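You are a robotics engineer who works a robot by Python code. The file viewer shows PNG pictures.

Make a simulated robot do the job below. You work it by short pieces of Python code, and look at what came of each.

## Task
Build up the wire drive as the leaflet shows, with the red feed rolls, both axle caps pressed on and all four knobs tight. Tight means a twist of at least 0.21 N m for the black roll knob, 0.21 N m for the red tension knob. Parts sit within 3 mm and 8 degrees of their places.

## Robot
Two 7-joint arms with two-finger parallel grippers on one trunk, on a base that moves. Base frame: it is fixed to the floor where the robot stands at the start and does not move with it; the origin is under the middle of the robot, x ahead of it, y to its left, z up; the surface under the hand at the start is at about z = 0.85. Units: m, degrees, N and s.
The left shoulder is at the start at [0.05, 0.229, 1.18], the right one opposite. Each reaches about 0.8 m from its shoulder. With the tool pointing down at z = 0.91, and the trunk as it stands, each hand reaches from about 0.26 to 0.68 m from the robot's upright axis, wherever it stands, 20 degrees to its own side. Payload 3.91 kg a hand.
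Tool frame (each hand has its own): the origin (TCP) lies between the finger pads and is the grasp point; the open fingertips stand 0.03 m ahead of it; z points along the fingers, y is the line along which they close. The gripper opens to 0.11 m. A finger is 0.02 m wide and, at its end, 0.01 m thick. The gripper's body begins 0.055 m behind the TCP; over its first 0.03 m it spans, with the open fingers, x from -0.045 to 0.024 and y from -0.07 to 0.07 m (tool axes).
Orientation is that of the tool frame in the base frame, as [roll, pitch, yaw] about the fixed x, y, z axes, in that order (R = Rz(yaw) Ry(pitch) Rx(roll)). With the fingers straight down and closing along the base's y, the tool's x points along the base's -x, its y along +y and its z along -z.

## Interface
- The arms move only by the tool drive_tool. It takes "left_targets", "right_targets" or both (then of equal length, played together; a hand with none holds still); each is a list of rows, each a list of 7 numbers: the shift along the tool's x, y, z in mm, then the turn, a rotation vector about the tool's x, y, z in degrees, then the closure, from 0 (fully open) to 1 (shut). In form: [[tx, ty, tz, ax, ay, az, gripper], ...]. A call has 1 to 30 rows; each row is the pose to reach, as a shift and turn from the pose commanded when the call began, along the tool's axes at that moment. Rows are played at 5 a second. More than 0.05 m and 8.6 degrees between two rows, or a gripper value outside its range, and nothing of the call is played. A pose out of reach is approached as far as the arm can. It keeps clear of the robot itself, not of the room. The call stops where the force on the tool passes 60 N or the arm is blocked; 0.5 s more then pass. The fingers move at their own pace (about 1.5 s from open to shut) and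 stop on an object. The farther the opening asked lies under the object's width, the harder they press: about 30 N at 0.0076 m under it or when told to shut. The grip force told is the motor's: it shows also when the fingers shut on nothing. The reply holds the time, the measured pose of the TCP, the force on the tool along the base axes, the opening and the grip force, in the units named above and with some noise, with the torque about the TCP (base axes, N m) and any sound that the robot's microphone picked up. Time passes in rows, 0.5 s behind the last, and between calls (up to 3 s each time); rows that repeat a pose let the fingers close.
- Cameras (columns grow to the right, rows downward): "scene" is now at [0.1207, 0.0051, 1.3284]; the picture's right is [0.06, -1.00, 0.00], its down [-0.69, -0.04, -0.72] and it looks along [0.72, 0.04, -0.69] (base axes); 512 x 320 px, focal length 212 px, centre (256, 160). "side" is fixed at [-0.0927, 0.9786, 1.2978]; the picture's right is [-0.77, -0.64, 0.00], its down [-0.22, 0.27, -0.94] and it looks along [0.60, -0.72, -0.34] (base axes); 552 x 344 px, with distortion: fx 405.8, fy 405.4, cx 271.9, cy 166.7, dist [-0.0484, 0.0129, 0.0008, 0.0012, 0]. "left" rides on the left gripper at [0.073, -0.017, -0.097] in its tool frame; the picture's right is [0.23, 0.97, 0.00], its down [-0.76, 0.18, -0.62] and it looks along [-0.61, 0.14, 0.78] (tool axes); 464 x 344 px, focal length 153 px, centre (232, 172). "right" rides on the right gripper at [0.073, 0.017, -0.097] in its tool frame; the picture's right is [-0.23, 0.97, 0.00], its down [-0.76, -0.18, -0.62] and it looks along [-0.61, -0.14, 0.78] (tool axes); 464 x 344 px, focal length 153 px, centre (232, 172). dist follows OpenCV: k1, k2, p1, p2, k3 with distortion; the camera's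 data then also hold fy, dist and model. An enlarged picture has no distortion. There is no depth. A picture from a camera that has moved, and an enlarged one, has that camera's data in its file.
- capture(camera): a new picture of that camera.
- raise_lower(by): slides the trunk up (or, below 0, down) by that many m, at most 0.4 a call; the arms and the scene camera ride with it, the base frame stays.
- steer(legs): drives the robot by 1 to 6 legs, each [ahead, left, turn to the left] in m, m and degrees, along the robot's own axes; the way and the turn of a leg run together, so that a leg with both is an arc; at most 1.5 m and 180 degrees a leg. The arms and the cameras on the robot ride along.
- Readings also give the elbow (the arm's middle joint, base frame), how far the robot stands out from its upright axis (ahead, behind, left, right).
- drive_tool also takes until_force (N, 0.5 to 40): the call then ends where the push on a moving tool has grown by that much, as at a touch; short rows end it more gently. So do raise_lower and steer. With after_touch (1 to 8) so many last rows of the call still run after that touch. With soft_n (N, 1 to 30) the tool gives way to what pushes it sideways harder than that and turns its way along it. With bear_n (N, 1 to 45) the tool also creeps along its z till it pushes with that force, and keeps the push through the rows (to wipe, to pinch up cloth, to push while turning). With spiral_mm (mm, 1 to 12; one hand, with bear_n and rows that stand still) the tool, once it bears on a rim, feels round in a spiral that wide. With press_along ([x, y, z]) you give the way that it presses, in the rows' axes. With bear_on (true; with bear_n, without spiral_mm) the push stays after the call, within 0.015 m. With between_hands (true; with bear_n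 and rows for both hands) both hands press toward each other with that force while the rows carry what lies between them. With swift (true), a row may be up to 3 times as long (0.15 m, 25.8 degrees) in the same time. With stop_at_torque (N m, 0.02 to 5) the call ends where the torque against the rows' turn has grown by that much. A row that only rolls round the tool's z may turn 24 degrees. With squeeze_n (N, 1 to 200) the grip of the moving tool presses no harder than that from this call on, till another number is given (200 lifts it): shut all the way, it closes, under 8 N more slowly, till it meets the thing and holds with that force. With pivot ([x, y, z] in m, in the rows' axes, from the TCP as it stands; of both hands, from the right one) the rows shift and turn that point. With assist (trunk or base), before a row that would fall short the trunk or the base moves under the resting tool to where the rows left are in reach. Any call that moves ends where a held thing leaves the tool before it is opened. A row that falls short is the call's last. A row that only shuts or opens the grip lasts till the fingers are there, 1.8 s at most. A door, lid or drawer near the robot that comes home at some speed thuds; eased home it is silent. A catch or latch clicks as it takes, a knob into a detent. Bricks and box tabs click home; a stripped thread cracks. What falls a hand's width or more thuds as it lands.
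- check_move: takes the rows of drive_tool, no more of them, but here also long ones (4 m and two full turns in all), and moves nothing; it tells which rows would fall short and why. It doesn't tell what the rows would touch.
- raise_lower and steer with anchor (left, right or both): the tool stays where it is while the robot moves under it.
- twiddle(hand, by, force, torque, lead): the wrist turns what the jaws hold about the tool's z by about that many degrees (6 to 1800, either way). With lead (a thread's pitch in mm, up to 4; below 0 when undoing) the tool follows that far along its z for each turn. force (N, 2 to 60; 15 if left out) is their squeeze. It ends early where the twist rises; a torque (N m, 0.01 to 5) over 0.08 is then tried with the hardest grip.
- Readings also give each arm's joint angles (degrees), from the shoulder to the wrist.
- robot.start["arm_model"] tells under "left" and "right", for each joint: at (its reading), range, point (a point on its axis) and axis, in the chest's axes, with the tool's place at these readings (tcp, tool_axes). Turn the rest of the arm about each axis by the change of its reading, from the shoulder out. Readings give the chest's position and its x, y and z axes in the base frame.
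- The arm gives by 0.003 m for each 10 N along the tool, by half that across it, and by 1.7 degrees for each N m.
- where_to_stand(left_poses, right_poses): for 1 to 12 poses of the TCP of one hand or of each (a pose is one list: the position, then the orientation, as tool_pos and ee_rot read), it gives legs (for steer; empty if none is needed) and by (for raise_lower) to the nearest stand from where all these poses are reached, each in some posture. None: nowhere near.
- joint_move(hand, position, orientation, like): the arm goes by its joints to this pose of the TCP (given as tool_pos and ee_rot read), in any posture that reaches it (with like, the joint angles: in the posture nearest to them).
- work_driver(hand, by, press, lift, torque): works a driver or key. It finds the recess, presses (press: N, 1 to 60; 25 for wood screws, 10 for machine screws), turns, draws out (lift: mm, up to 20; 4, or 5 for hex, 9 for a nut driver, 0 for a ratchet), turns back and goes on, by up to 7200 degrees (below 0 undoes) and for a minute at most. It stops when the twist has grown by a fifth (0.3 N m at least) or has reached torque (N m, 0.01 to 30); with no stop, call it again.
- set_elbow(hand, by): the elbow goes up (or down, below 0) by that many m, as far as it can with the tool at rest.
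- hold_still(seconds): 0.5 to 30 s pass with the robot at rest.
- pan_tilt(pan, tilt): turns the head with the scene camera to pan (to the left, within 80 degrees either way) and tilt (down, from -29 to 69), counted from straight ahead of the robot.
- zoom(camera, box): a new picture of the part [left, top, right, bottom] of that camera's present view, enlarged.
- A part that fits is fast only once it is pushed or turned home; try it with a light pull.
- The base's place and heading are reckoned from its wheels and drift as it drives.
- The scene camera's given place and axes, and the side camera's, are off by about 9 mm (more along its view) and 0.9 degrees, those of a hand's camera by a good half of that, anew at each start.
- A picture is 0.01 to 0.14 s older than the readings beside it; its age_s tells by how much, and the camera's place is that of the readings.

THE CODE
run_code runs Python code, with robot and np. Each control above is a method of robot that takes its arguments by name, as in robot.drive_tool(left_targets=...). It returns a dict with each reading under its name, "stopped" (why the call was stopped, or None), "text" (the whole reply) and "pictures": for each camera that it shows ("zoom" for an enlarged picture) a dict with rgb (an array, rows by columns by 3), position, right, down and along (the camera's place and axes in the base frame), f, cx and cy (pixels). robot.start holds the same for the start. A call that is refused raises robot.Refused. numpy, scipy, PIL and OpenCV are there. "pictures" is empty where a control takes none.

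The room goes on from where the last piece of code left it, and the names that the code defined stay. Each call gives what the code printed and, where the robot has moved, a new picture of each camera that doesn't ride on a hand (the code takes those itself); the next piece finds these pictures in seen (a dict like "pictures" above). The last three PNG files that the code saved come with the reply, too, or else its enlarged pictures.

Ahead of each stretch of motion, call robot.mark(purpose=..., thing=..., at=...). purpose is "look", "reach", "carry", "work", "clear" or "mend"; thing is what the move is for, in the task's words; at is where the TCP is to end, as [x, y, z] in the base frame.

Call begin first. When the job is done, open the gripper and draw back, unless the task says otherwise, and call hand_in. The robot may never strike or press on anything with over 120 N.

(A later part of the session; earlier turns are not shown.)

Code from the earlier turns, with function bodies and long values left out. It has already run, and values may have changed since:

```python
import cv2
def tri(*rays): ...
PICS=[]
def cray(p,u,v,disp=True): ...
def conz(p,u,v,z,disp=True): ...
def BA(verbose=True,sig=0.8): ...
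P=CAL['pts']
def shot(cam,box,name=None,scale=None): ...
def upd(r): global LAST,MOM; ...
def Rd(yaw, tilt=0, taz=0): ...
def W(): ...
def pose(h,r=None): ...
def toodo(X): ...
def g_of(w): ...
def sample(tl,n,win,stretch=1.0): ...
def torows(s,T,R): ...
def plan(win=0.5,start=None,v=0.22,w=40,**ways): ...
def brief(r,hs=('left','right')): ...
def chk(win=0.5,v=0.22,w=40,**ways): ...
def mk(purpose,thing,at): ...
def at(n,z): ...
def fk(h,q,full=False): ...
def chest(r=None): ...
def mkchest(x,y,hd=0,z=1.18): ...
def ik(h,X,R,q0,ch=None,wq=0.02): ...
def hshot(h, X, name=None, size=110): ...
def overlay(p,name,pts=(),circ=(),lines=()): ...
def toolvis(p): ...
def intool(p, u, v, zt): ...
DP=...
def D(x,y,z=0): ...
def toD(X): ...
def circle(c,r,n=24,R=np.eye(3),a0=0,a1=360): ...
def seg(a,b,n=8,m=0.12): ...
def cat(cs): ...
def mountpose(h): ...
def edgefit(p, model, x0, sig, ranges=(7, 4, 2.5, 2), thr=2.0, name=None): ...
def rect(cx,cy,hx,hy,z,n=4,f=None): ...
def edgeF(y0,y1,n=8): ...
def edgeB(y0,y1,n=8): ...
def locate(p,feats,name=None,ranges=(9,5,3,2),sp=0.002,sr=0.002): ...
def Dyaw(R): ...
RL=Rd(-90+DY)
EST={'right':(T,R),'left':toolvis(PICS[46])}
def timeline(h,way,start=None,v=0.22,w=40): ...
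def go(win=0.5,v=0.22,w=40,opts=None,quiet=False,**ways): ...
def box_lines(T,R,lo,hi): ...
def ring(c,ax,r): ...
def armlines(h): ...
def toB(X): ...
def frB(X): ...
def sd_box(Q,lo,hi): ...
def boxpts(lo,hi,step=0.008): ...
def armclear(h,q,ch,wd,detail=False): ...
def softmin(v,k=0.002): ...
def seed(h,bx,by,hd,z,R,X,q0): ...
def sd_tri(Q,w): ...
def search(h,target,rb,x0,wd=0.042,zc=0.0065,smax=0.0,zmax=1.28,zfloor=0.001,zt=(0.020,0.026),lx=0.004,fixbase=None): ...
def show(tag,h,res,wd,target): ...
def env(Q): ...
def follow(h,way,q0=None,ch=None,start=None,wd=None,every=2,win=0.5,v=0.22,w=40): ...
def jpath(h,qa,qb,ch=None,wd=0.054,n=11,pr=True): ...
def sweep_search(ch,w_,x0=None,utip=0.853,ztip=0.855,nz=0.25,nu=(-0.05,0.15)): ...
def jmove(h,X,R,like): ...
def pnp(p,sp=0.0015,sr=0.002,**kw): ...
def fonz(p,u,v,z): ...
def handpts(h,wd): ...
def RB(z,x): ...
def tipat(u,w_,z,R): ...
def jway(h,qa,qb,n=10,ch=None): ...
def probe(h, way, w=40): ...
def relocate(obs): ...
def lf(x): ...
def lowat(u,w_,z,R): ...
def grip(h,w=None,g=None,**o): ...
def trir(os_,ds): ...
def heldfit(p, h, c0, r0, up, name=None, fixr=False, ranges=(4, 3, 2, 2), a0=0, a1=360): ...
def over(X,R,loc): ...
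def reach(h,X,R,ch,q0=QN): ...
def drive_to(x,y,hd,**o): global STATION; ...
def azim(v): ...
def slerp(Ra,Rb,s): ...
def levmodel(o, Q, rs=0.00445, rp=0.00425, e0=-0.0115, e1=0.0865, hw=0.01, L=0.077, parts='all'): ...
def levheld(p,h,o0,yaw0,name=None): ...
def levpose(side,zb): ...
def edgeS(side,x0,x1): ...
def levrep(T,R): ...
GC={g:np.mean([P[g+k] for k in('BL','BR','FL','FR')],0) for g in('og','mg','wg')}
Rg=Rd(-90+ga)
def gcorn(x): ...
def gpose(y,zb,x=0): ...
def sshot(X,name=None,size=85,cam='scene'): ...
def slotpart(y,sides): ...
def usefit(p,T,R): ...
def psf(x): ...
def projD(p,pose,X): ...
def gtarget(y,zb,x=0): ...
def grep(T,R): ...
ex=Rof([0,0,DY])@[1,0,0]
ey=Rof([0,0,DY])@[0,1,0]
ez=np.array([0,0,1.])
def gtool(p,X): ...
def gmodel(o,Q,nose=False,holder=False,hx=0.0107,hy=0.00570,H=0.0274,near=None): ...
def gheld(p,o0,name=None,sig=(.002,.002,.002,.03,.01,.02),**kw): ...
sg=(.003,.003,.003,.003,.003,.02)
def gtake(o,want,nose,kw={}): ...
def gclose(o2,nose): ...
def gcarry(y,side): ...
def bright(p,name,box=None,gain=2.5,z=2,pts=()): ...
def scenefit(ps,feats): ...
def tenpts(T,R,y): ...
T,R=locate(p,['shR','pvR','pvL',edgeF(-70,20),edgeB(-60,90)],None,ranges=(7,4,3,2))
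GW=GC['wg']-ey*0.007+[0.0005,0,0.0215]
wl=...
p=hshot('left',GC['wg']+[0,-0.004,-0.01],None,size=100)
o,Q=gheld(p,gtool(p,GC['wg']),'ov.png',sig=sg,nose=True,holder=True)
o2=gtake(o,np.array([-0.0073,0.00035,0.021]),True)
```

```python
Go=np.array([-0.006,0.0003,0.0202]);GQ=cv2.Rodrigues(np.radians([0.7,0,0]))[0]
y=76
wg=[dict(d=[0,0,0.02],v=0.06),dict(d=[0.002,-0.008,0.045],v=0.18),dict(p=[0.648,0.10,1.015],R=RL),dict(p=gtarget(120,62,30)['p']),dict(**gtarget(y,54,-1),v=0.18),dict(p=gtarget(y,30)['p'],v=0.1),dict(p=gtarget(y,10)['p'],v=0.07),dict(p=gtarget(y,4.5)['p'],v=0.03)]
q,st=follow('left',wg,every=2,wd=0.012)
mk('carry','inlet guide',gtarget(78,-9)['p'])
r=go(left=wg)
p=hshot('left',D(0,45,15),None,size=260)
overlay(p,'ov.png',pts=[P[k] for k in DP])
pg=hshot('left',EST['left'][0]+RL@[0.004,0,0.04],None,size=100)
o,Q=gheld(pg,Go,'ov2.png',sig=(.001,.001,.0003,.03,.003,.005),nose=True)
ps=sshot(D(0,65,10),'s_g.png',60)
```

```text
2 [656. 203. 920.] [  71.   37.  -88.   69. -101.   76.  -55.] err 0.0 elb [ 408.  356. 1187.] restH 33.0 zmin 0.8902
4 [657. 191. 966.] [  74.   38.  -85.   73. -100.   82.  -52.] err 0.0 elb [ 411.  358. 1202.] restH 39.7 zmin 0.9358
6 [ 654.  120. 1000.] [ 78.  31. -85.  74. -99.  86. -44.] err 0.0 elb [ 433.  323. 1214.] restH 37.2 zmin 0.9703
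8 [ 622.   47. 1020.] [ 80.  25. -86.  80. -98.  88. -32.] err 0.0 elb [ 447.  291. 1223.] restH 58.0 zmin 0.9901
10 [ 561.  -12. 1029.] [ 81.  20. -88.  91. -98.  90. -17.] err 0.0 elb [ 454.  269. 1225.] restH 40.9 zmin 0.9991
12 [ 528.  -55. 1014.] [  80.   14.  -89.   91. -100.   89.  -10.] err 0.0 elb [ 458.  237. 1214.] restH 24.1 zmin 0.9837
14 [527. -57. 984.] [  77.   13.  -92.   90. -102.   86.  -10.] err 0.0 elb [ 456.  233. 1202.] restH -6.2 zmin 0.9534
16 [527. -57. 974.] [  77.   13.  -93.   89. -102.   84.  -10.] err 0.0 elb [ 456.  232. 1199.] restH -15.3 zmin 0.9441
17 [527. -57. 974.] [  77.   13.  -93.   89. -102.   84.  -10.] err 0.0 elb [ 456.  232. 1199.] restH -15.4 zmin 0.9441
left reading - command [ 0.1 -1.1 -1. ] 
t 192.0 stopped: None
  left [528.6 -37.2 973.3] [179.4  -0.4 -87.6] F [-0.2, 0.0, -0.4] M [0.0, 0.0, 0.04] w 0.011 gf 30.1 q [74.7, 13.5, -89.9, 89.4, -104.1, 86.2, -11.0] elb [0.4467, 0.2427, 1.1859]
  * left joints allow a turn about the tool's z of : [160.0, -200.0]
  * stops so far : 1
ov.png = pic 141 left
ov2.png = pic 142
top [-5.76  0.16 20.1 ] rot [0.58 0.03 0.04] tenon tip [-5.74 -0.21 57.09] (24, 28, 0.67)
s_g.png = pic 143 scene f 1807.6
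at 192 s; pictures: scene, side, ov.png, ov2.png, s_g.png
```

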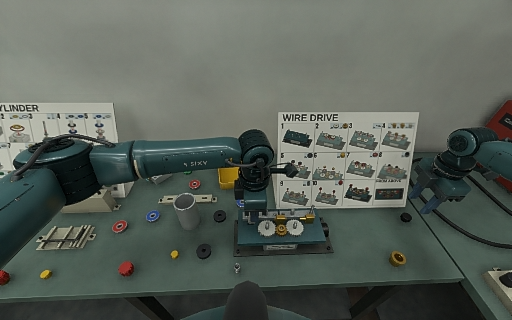

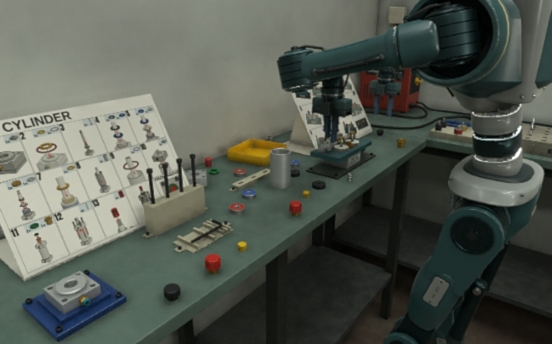

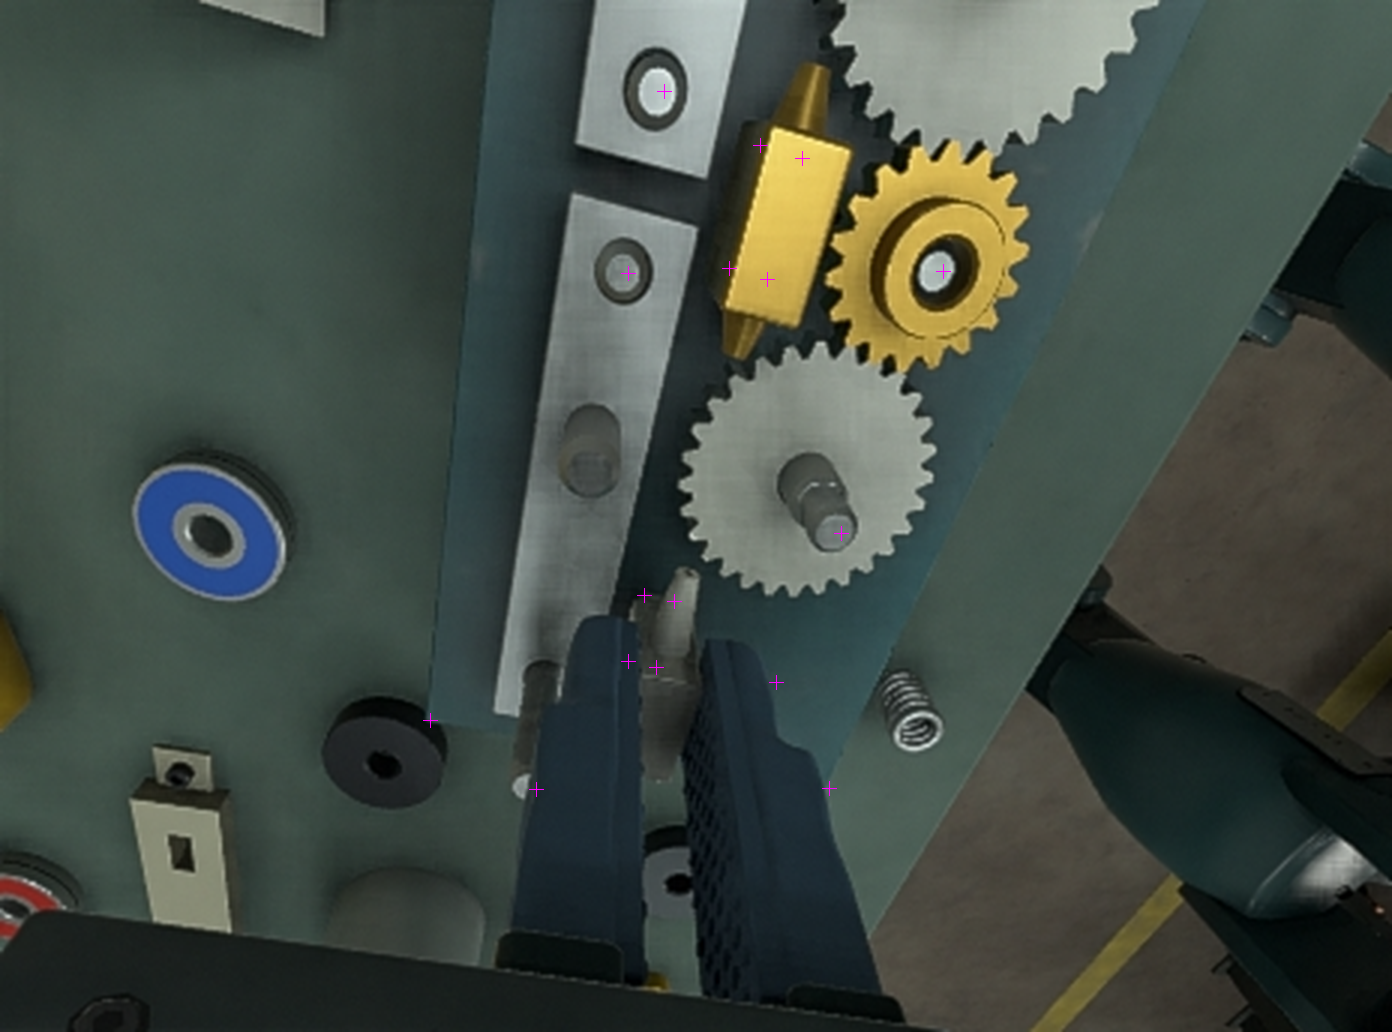

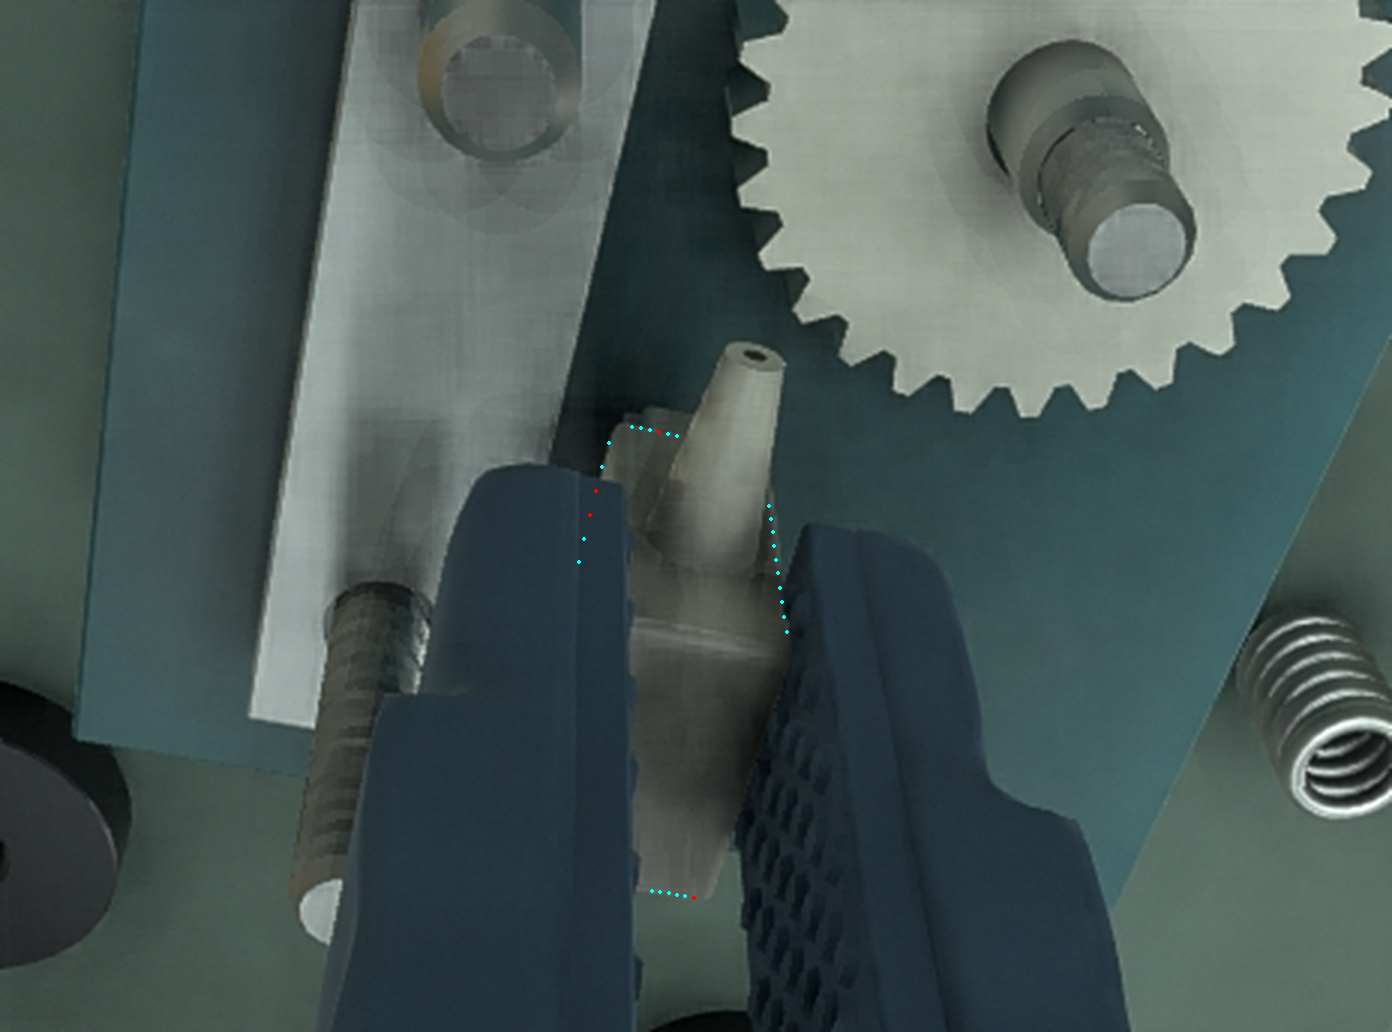

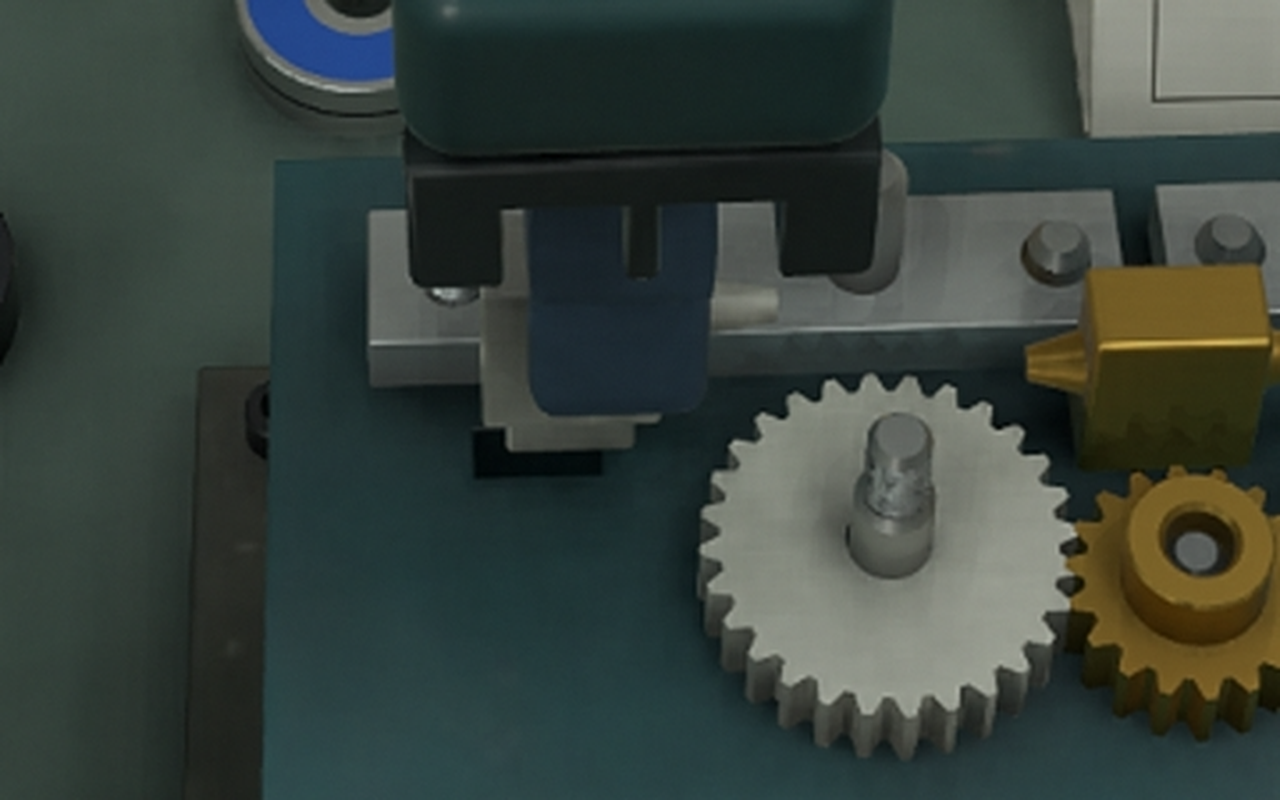

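```python
p=PICS[141]
T,R=locate(p,['shL','pvR','pvL','pin',edgeF(-15,100),edgeB(-20,100),edgeS(1,25,43)],None,ranges=(6,4,3,2)); grep(T,R)
ps=PICS[143];pp=scenefit(ps,['shL','pin','pvL',slotpart(78,[(2,.1,.9),(3,.1,.9)]),edgeS(1,-35,40)])
a=projD(PICS[142],usefit(p,T,R),tenpts(T,R,78));b=projD(ps,pp,tenpts(T,R,78));print(a.tolist(),b.tolist())
bright(PICS[142],'b1.png',(570,350,810,530),gain=3,z=5,pts=a)
bright(ps,'b2.png',(440,370,700,500),gain=2,z=5,pts=b)
```

```text
locate: shift [-0.79 -0.35  0.75] rot [ 0.01  0.01 -0.02] (87, 90, 0.21)
tenon tip [ 0.37 74.8   4.59] lean x,y [0.01 0.28] yaw 0.09
scene fit (63, 66, 0.17)
[[637.7, 407.1], [711.3, 421.8], [663.7, 590.5], [628.2, 411.5], [709.0, 427.8], [660.4, 599.3]] [[628.1, 405.1], [630.2, 447.4], [501.9, 452.1], [605.4, 426.0], [607.5, 474.0], [473.3, 478.3]]
at 192 s; pictures: b1.png, b2.png
```

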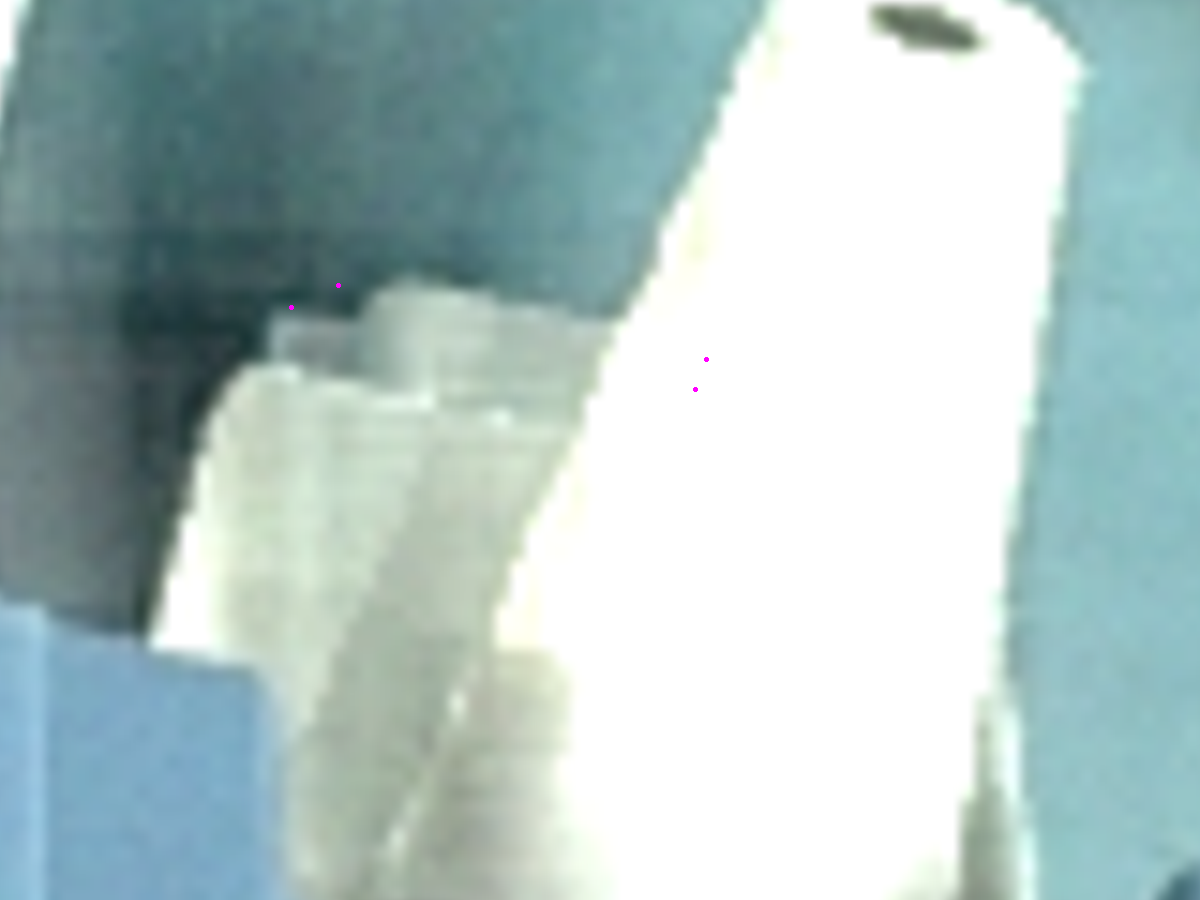

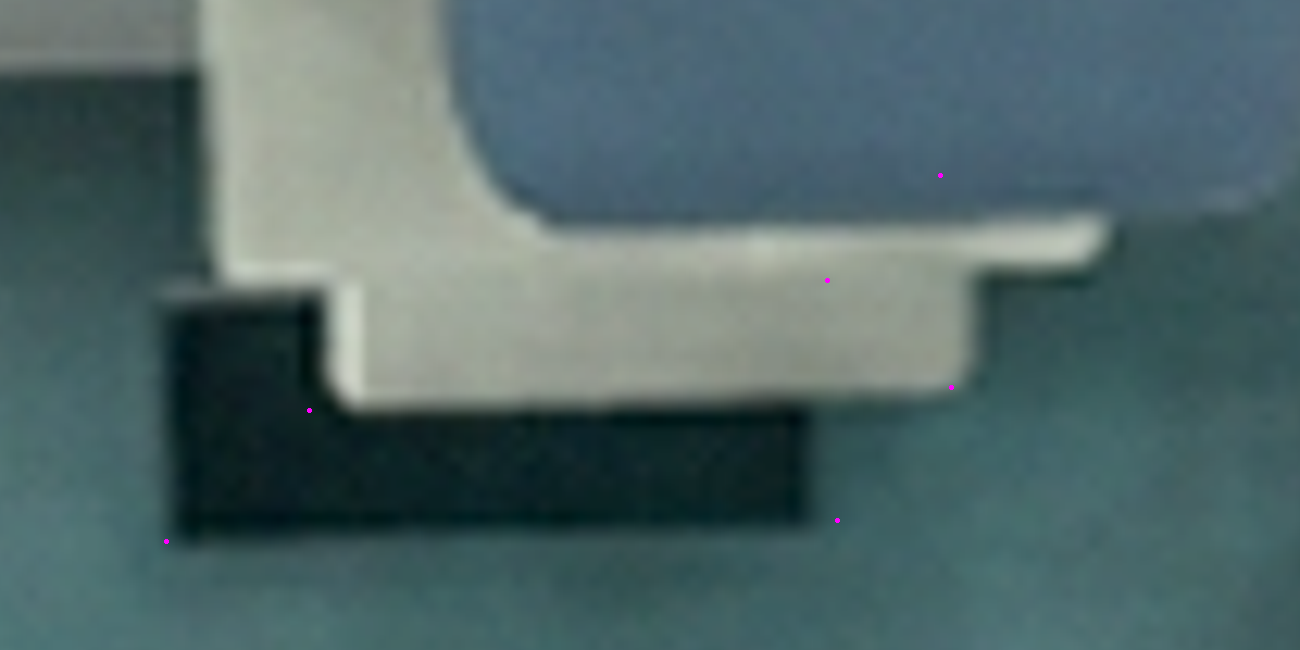

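```python
EST['left']=(T,R)
r=go(left=[dict(d=ex*0.0001+ey*0.0038-ez*0.0015,t=0.3),dict(d=-ez*0.0018,t=0.3)],win=0.2)
p=hshot('left',D(0,45,15),None,size=260)
T,R=locate(p,['shL','pvR','pvL','pin',edgeF(-10,100),edgeB(-15,100),edgeS(1,25,43)],None,ranges=(6,4,3,2)); grep(T,R)
pg=hshot('left',EST['left'][0]+RL@[0.004,0,0.04],None,size=100)
ps=sshot(D(0,65,10),None,60);pp=scenefit(ps,['shL','pin','pvL',edgeS(1,-35,40)])
a=projD(pg,usefit(p,T,R),tenpts(T,R,78));b=projD(ps,pp,tenpts(T,R,78));print(a.tolist(),b.tolist())
bright(pg,'b1.png',(570,350,810,530),gain=2,z=5,pts=a)
bright(ps,'b2.png',(440,370,700,500),gain=2,z=5,pts=b)
```

```text
left reading - command [-0.8  0.2 -2.1] 
t 193.0 stopped: None
  left [528.1 -33.  969. ] [179.3  -0.3 -87.7] F [0.0, 0.7, 0.3] M [-0.02, -0.01, -0.01] w 0.011 gf 30.0 q [74.4, 14.4, -90.2, 90.0, -104.4, 85.8, -11.2] elb [0.4438, 0.245, 1.1879]
  * left joints allow a turn about the tool's z of : [160.0, -200.0]
  * stops so far : 1
locate: shift [-0.95  1.02  0.91] rot [0.01 0.   0.01] (83, 90, 0.23)
tenon tip [ 0.09 80.69  0.57] lean x,y [-0.02  0.18] yaw 0.01
scene fit (57, 58, 0.16)
[[640.7, 420.9], [714.3, 435.6], [666.7, 604.3], [645.8, 381.5], [729.8, 398.6], [678.6, 578.9]] [[581.2, 425.9], [582.9, 468.2], [455.0, 472.5], [605.6, 425.6], [607.7, 473.6], [473.4, 477.8]]
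at 193 s; pictures: scene, side, b1.png, b2.png
```

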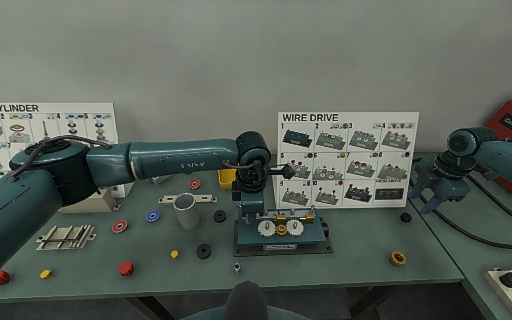

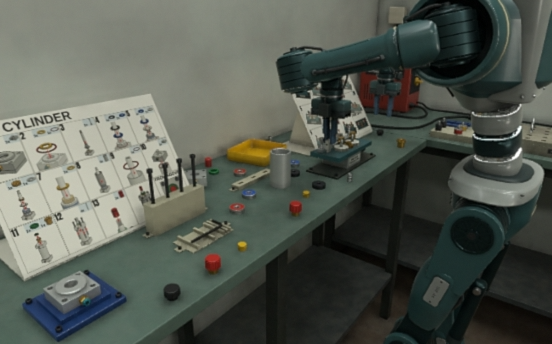

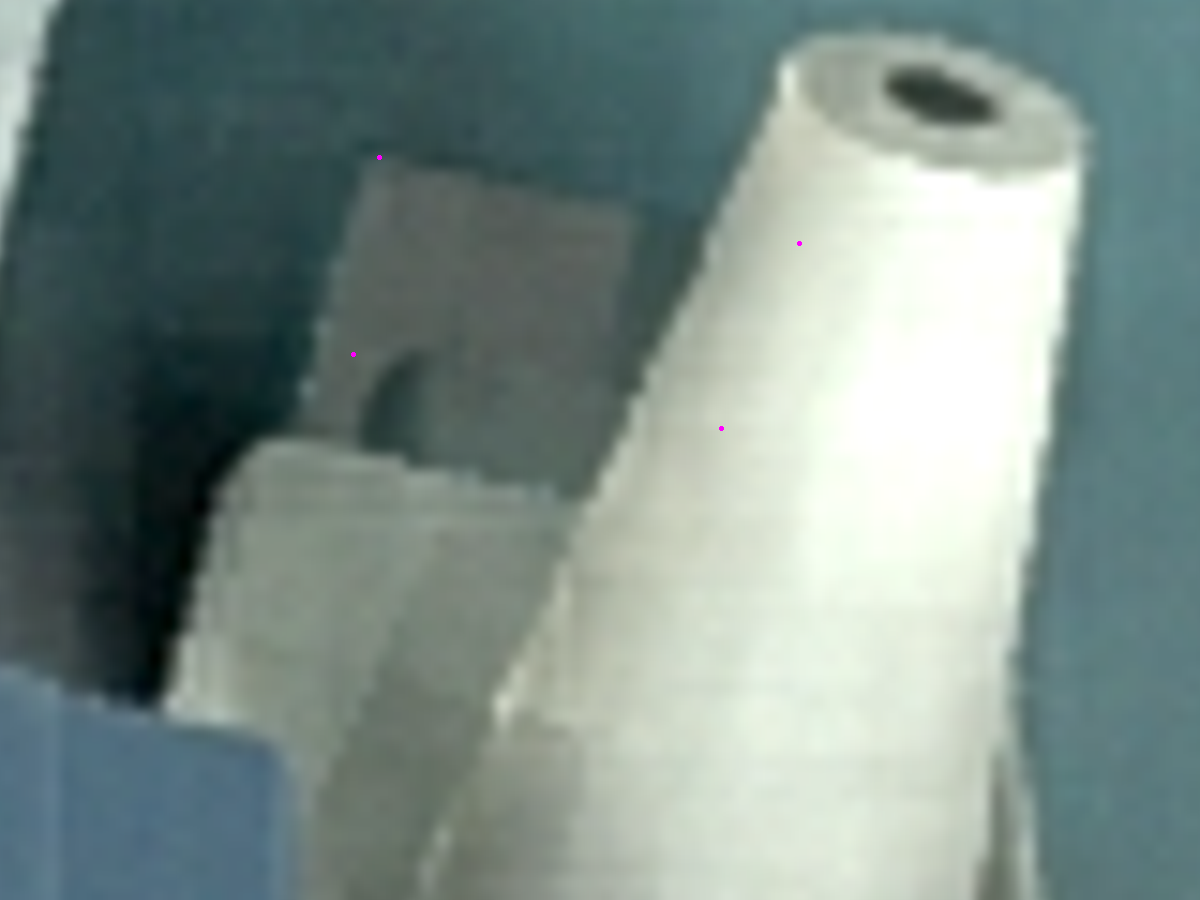

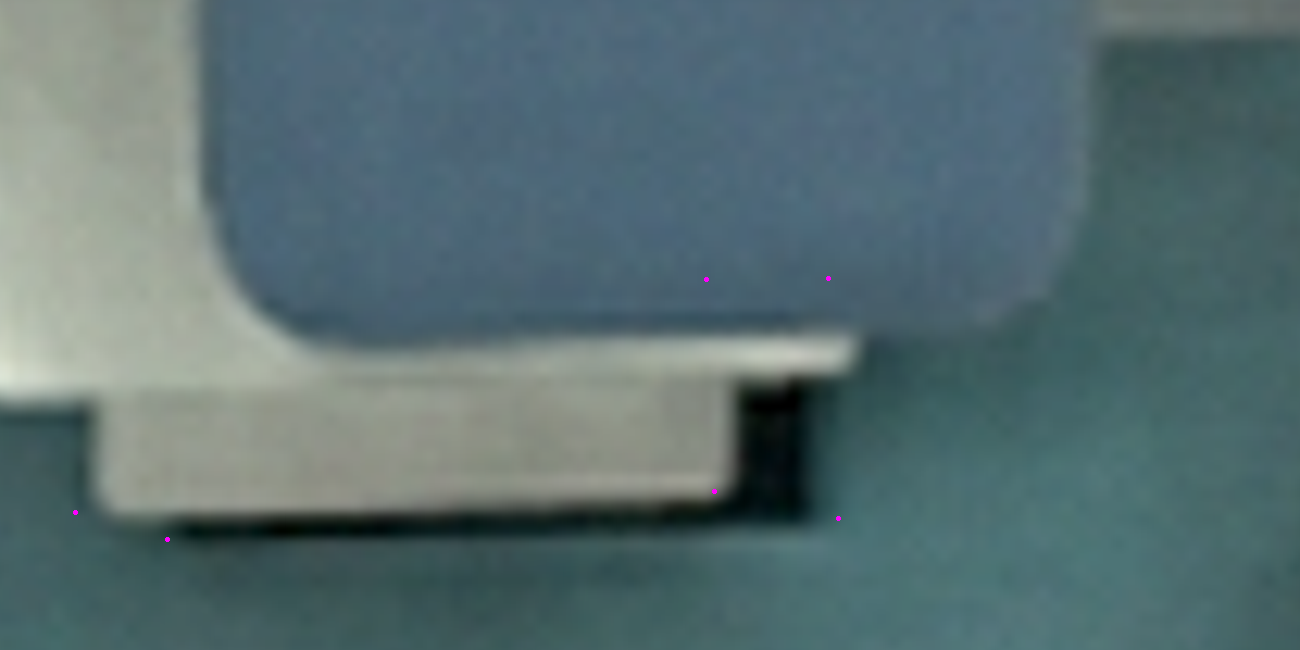

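```python
p=hshot('left',D(0,45,15),None,size=260)
T,R=locate(p,['shL','pvR','pvL','pin',edgeF(-10,100),edgeB(-15,100),edgeS(1,25,43)],None,ranges=(6,4,3,2)); grep(T,R)
print(p.get('age_s'),robot.capture(camera='scene')['clock'] if 'clock' in robot.capture(camera='scene') else None)
```

```text
locate: shift [-0.95  1.02  0.89] rot [0.01 0.01 0.  ] (88, 90, 0.22)
tenon tip [ 0.08 80.68  0.56] lean x,y [-0.01  0.19] yaw 0.01
0.045 None
at 193 s; pictures: 488_zoom.png
```

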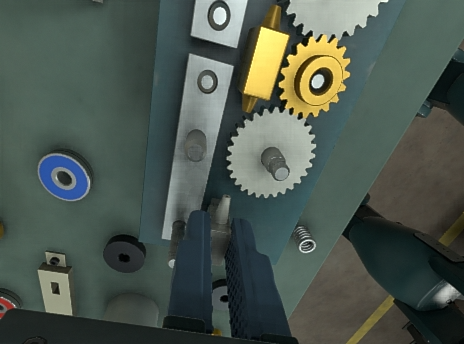

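```python
EST['left']=(T,R)
def nudge(h,dx,dy,dz=0,t=0.2):
    return go(quiet=True,win=0.0001,**{h:[dict(d=(ex*dx+ey*dy+ez*dz)/1000,t=t-0.001)]})
def wcheck():
    global T,R
    p=hshot('left',D(0,45,15),None,size=260)
    T,R=locate(p,['shL','pvR','pvL','pin',edgeF(-10,100),edgeB(-15,100),edgeS(1,25,43)],None,ranges=(6,4,3,2)); grep(T,R); EST['left']=(T,R)
    ps=sshot(D(0,65,10),None,60); bright(ps,'b2.png',(440,370,700,500),gain=2,z=5)
r=nudge('left',0.15,-0.7,0.3); print(r['clock'],r['left_wrist_force']); wcheck()
```

```text
193.5 [-0.8, 0.4, -0.2]
locate: shift [-0.58  0.72  0.71] rot [0.01 0.01 0.01] (85, 90, 0.23)
tenon tip [ 0.9  78.29  1.43] lean x,y [-0.01  0.22] yaw -0.07
at 194 s; pictures: scene, side, b2.png
```

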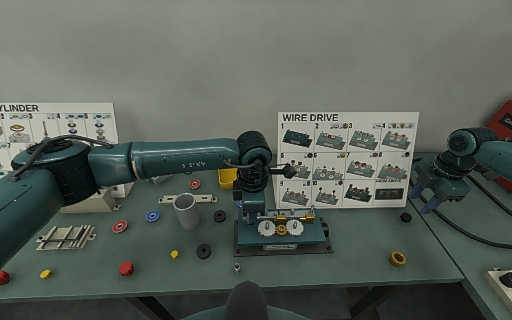

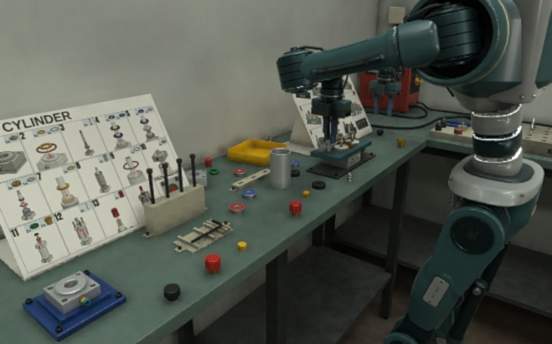

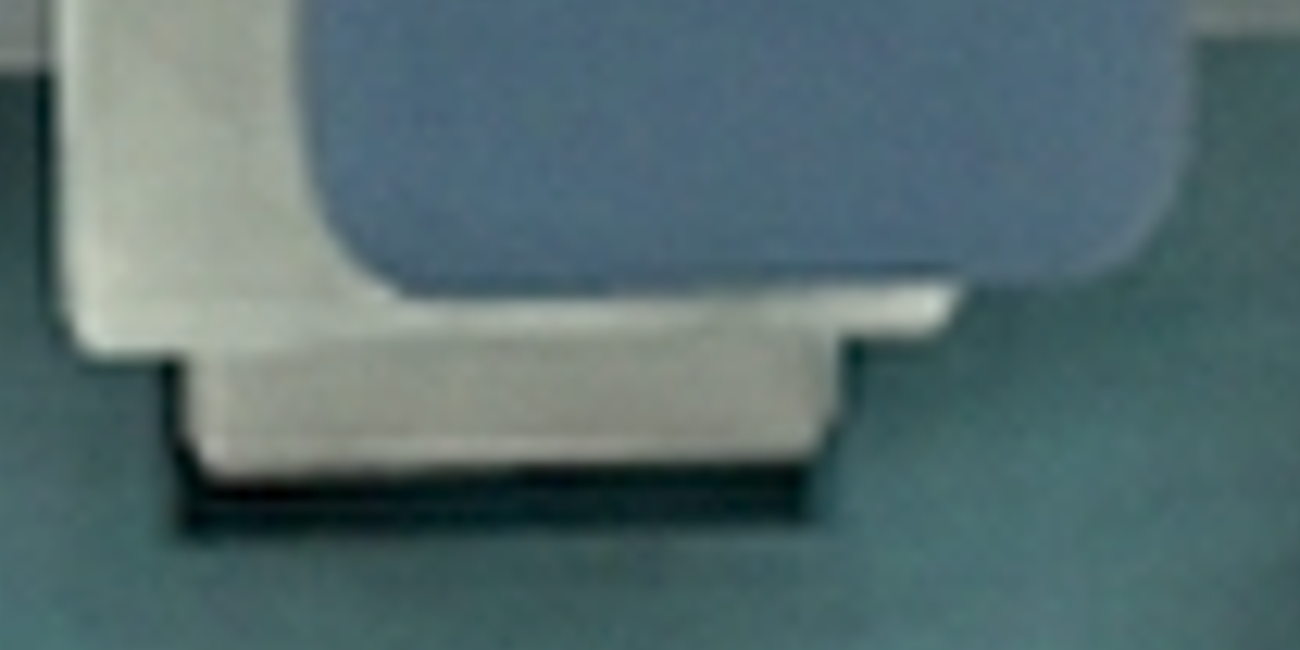

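```python
r=go(left=[dict(d=-ez*0.001-ex*0.0001+ey*0.00005,t=0.2),dict(d=-ez*0.0115,v=0.02)],win=0.2,opts=dict(until_force=5))
wcheck()
pg=hshot('left',EST['left'][0]+RL@[0.004,0,0.04],'l_g.png',size=100)
```

```text
left reading - command [-1.1 -0.7  0.7] (took the reading)
t 195.2 stopped: stopped in row 5 (left hand): the force on the tool changed by as much as was asked; the commanded pose now lies on the row's line, as far along as the tool got
  left [528.1 -34.2 959.4] [179.4  -0.3 -87.7] F [0.2, 0.1, 0.7] M [0.05, 0.02, 0.03] w 0.011 gf 30.1 q [73.5, 13.8, -90.9, 88.9, -105.3, 84.9, -11.4] elb [0.4444, 0.2436, 1.1784]
  * left joints allow a turn about the tool's z of : [160.0, -200.0]
  * stops so far : 1
  * stopped in row 5 (left hand) : the force on the tool changed by as much as was asked; the commanded pose now lies on the row's line, as far along as the tool got
locate: shift [0.17 0.53 0.88] rot [-0.    0.01  0.  ] (84, 90, 0.2)
tenon tip [ 0.05 78.36 -9.66] lean x,y [0.11 0.15] yaw 0.04
l_g.png = pic 152 left f 710.2
at 195 s; pictures: scene, side, b2.png, l_g.png
```

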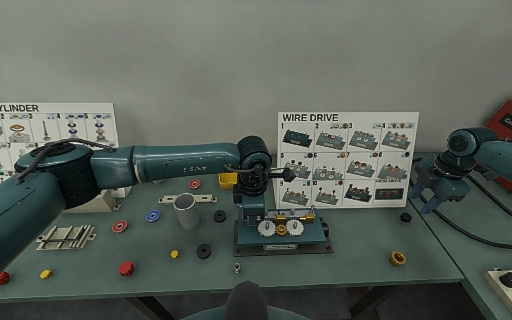

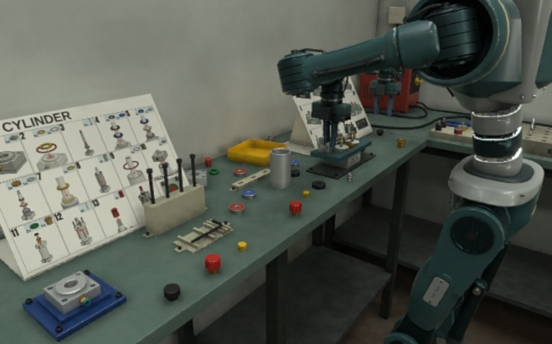

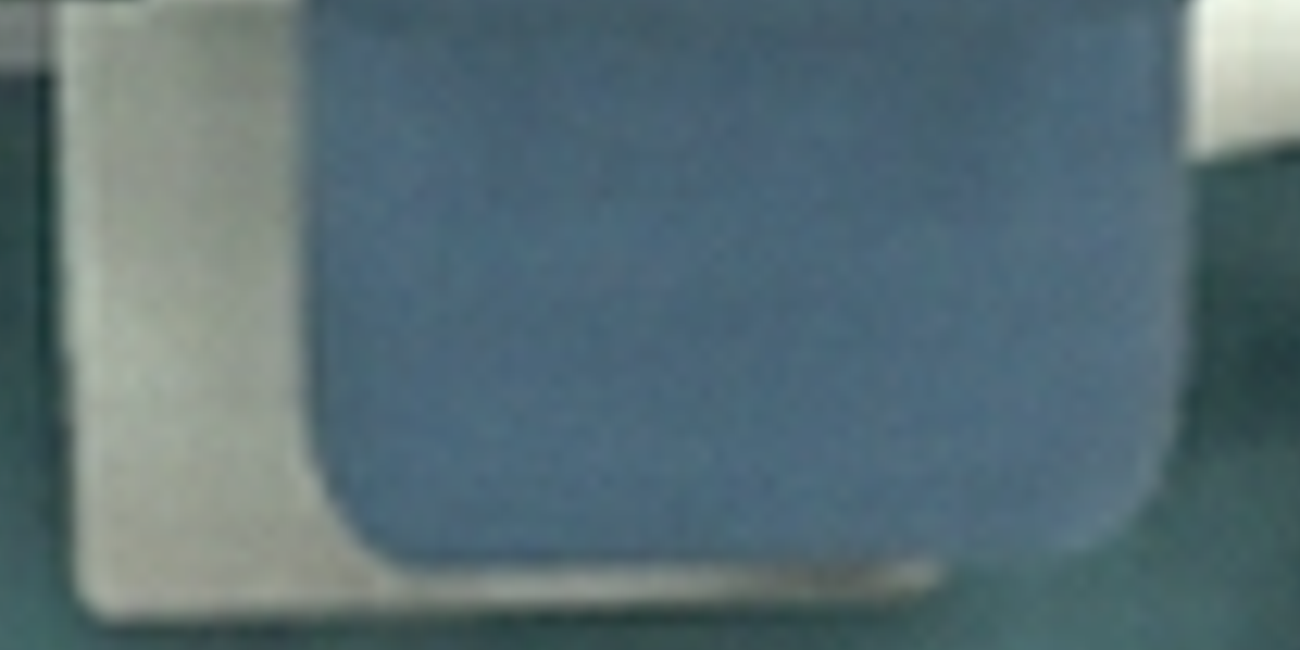

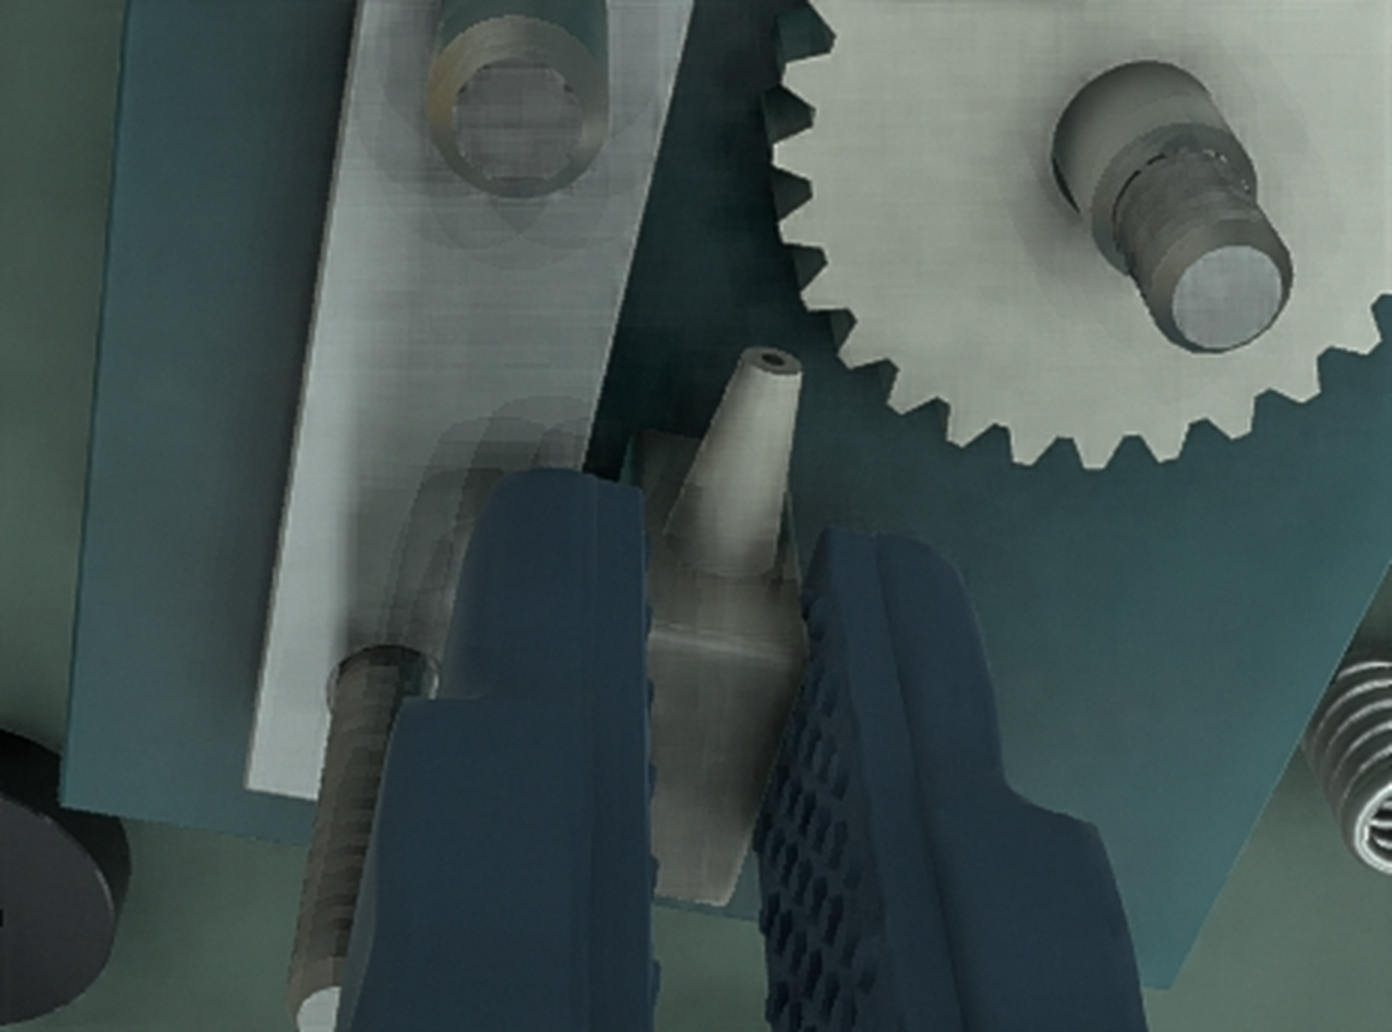

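```python
def rayp(p,pose,u,v):
    Rr,t=pose; d=Rr@np.array([(u/p['scale']-p['cx'])/p['f'],(v/p['scale']-p['cy'])/p['f'],1]);return t,d/np.linalg.norm(d)
pp=scenefit(PICS[138],['shL','shR','pin','pvL','studR'])
for n,(hp,fp,uv),suv in [('axR',(132,131,(490,91)),(730,226)),('axL',(142,141,(500,91)),(301,240))]:
    X,e=tri(rayp(PICS[hp],PICS[fp]['fit'],*uv),rayp(PICS[138],pp,*suv));print(n,toD(X).round(2),e)
T,R=EST['left']
G=at('pr2',0.8825)
wl=[dict(d=[0,-0.001,0.018],v=0.08),dict(d=[0,0,0.028],v=0.16,R=RL),dict(p=[0.565,0.03,1.005],w=0.052),dict(p=G+[0,0,0.085],v=0.18),dict(p=G+[0,0,0.028],v=0.12)]
q,st=follow('left',wl,every=2)
mk('clear','inlet guide',T+[0,0,0.045]); grip('left',0.017)
mk('reach','pressure roll',G); r=go(left=wl)
p=hshot('left',P['pr2'],'l_pr.png',size=120)
ps=sshot(D(0,0,10),'s_g.png',90)
```

```text
scene fit (78, 80, 0.2)
axR [ 20.73 -36.07  29.32] [np.float64(0.4), np.float64(0.4)]
axL [19.91 36.39 30.02] [np.float64(0.3), np.float64(0.3)]
2 [527. -55. 974.] [  74.   14.  -89.   89. -105.   87.  -11.] err 0.0 elb [ 452.  235. 1186.] restH -15.7 zmin 0.9437
4 [ 545.  -27. 1005.] [  77.   18.  -86.   92. -103.   90.  -14.] err 0.0 elb [ 452.  259. 1201.] restH 15.2 zmin 0.9748
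6 [581.  30. 980.] [  75.   25.  -87.   88. -104.   86.  -24.] err 0.0 elb [ 440.  294. 1195.] restH 40.7 zmin 0.9496
8 [589.  43. 932.] [  71.   25.  -89.   83. -106.   81.  -28.] err 0.0 elb [ 434.  295. 1176.] restH 40.9 zmin 0.902
10 [589.  43. 911.] [  70.   24.  -91.   81. -107.   78.  -28.] err 0.0 elb [ 433.  291. 1168.] restH 21.4 zmin 0.8805
11 [589.  43. 910.] [  70.   24.  -91.   81. -107.   78.  -28.] err 0.0 elb [ 433.  291. 1168.] restH 21.4 zmin 0.8805
left width 0.017 force 0.0 F [0.0, 0.0, -0.3] t 195.8 None
left reading - command [ 0.1 -0.6  1.6] 
t 198.2 stopped: None
  left [587.4  65.6 912.1] [180.   -0.1 -87.8] F [0.7, 0.0, -0.2] M [0.01, -0.01, 0.0] w 0.0515 gf 0.0 q [70.2, 24.5, -91.4, 81.3, -106.7, 77.9, -28.5] elb [0.4227, 0.2995, 1.168]
  * left joints allow a turn about the tool's z of : [140.0, -230.0]
  * stops so far : 1
l_pr.png = pic 153 left f 591.6
s_g.png = pic 154 scene f 1205.1
at 198 s; pictures: scene, side, l_pr.png, s_g.png
```

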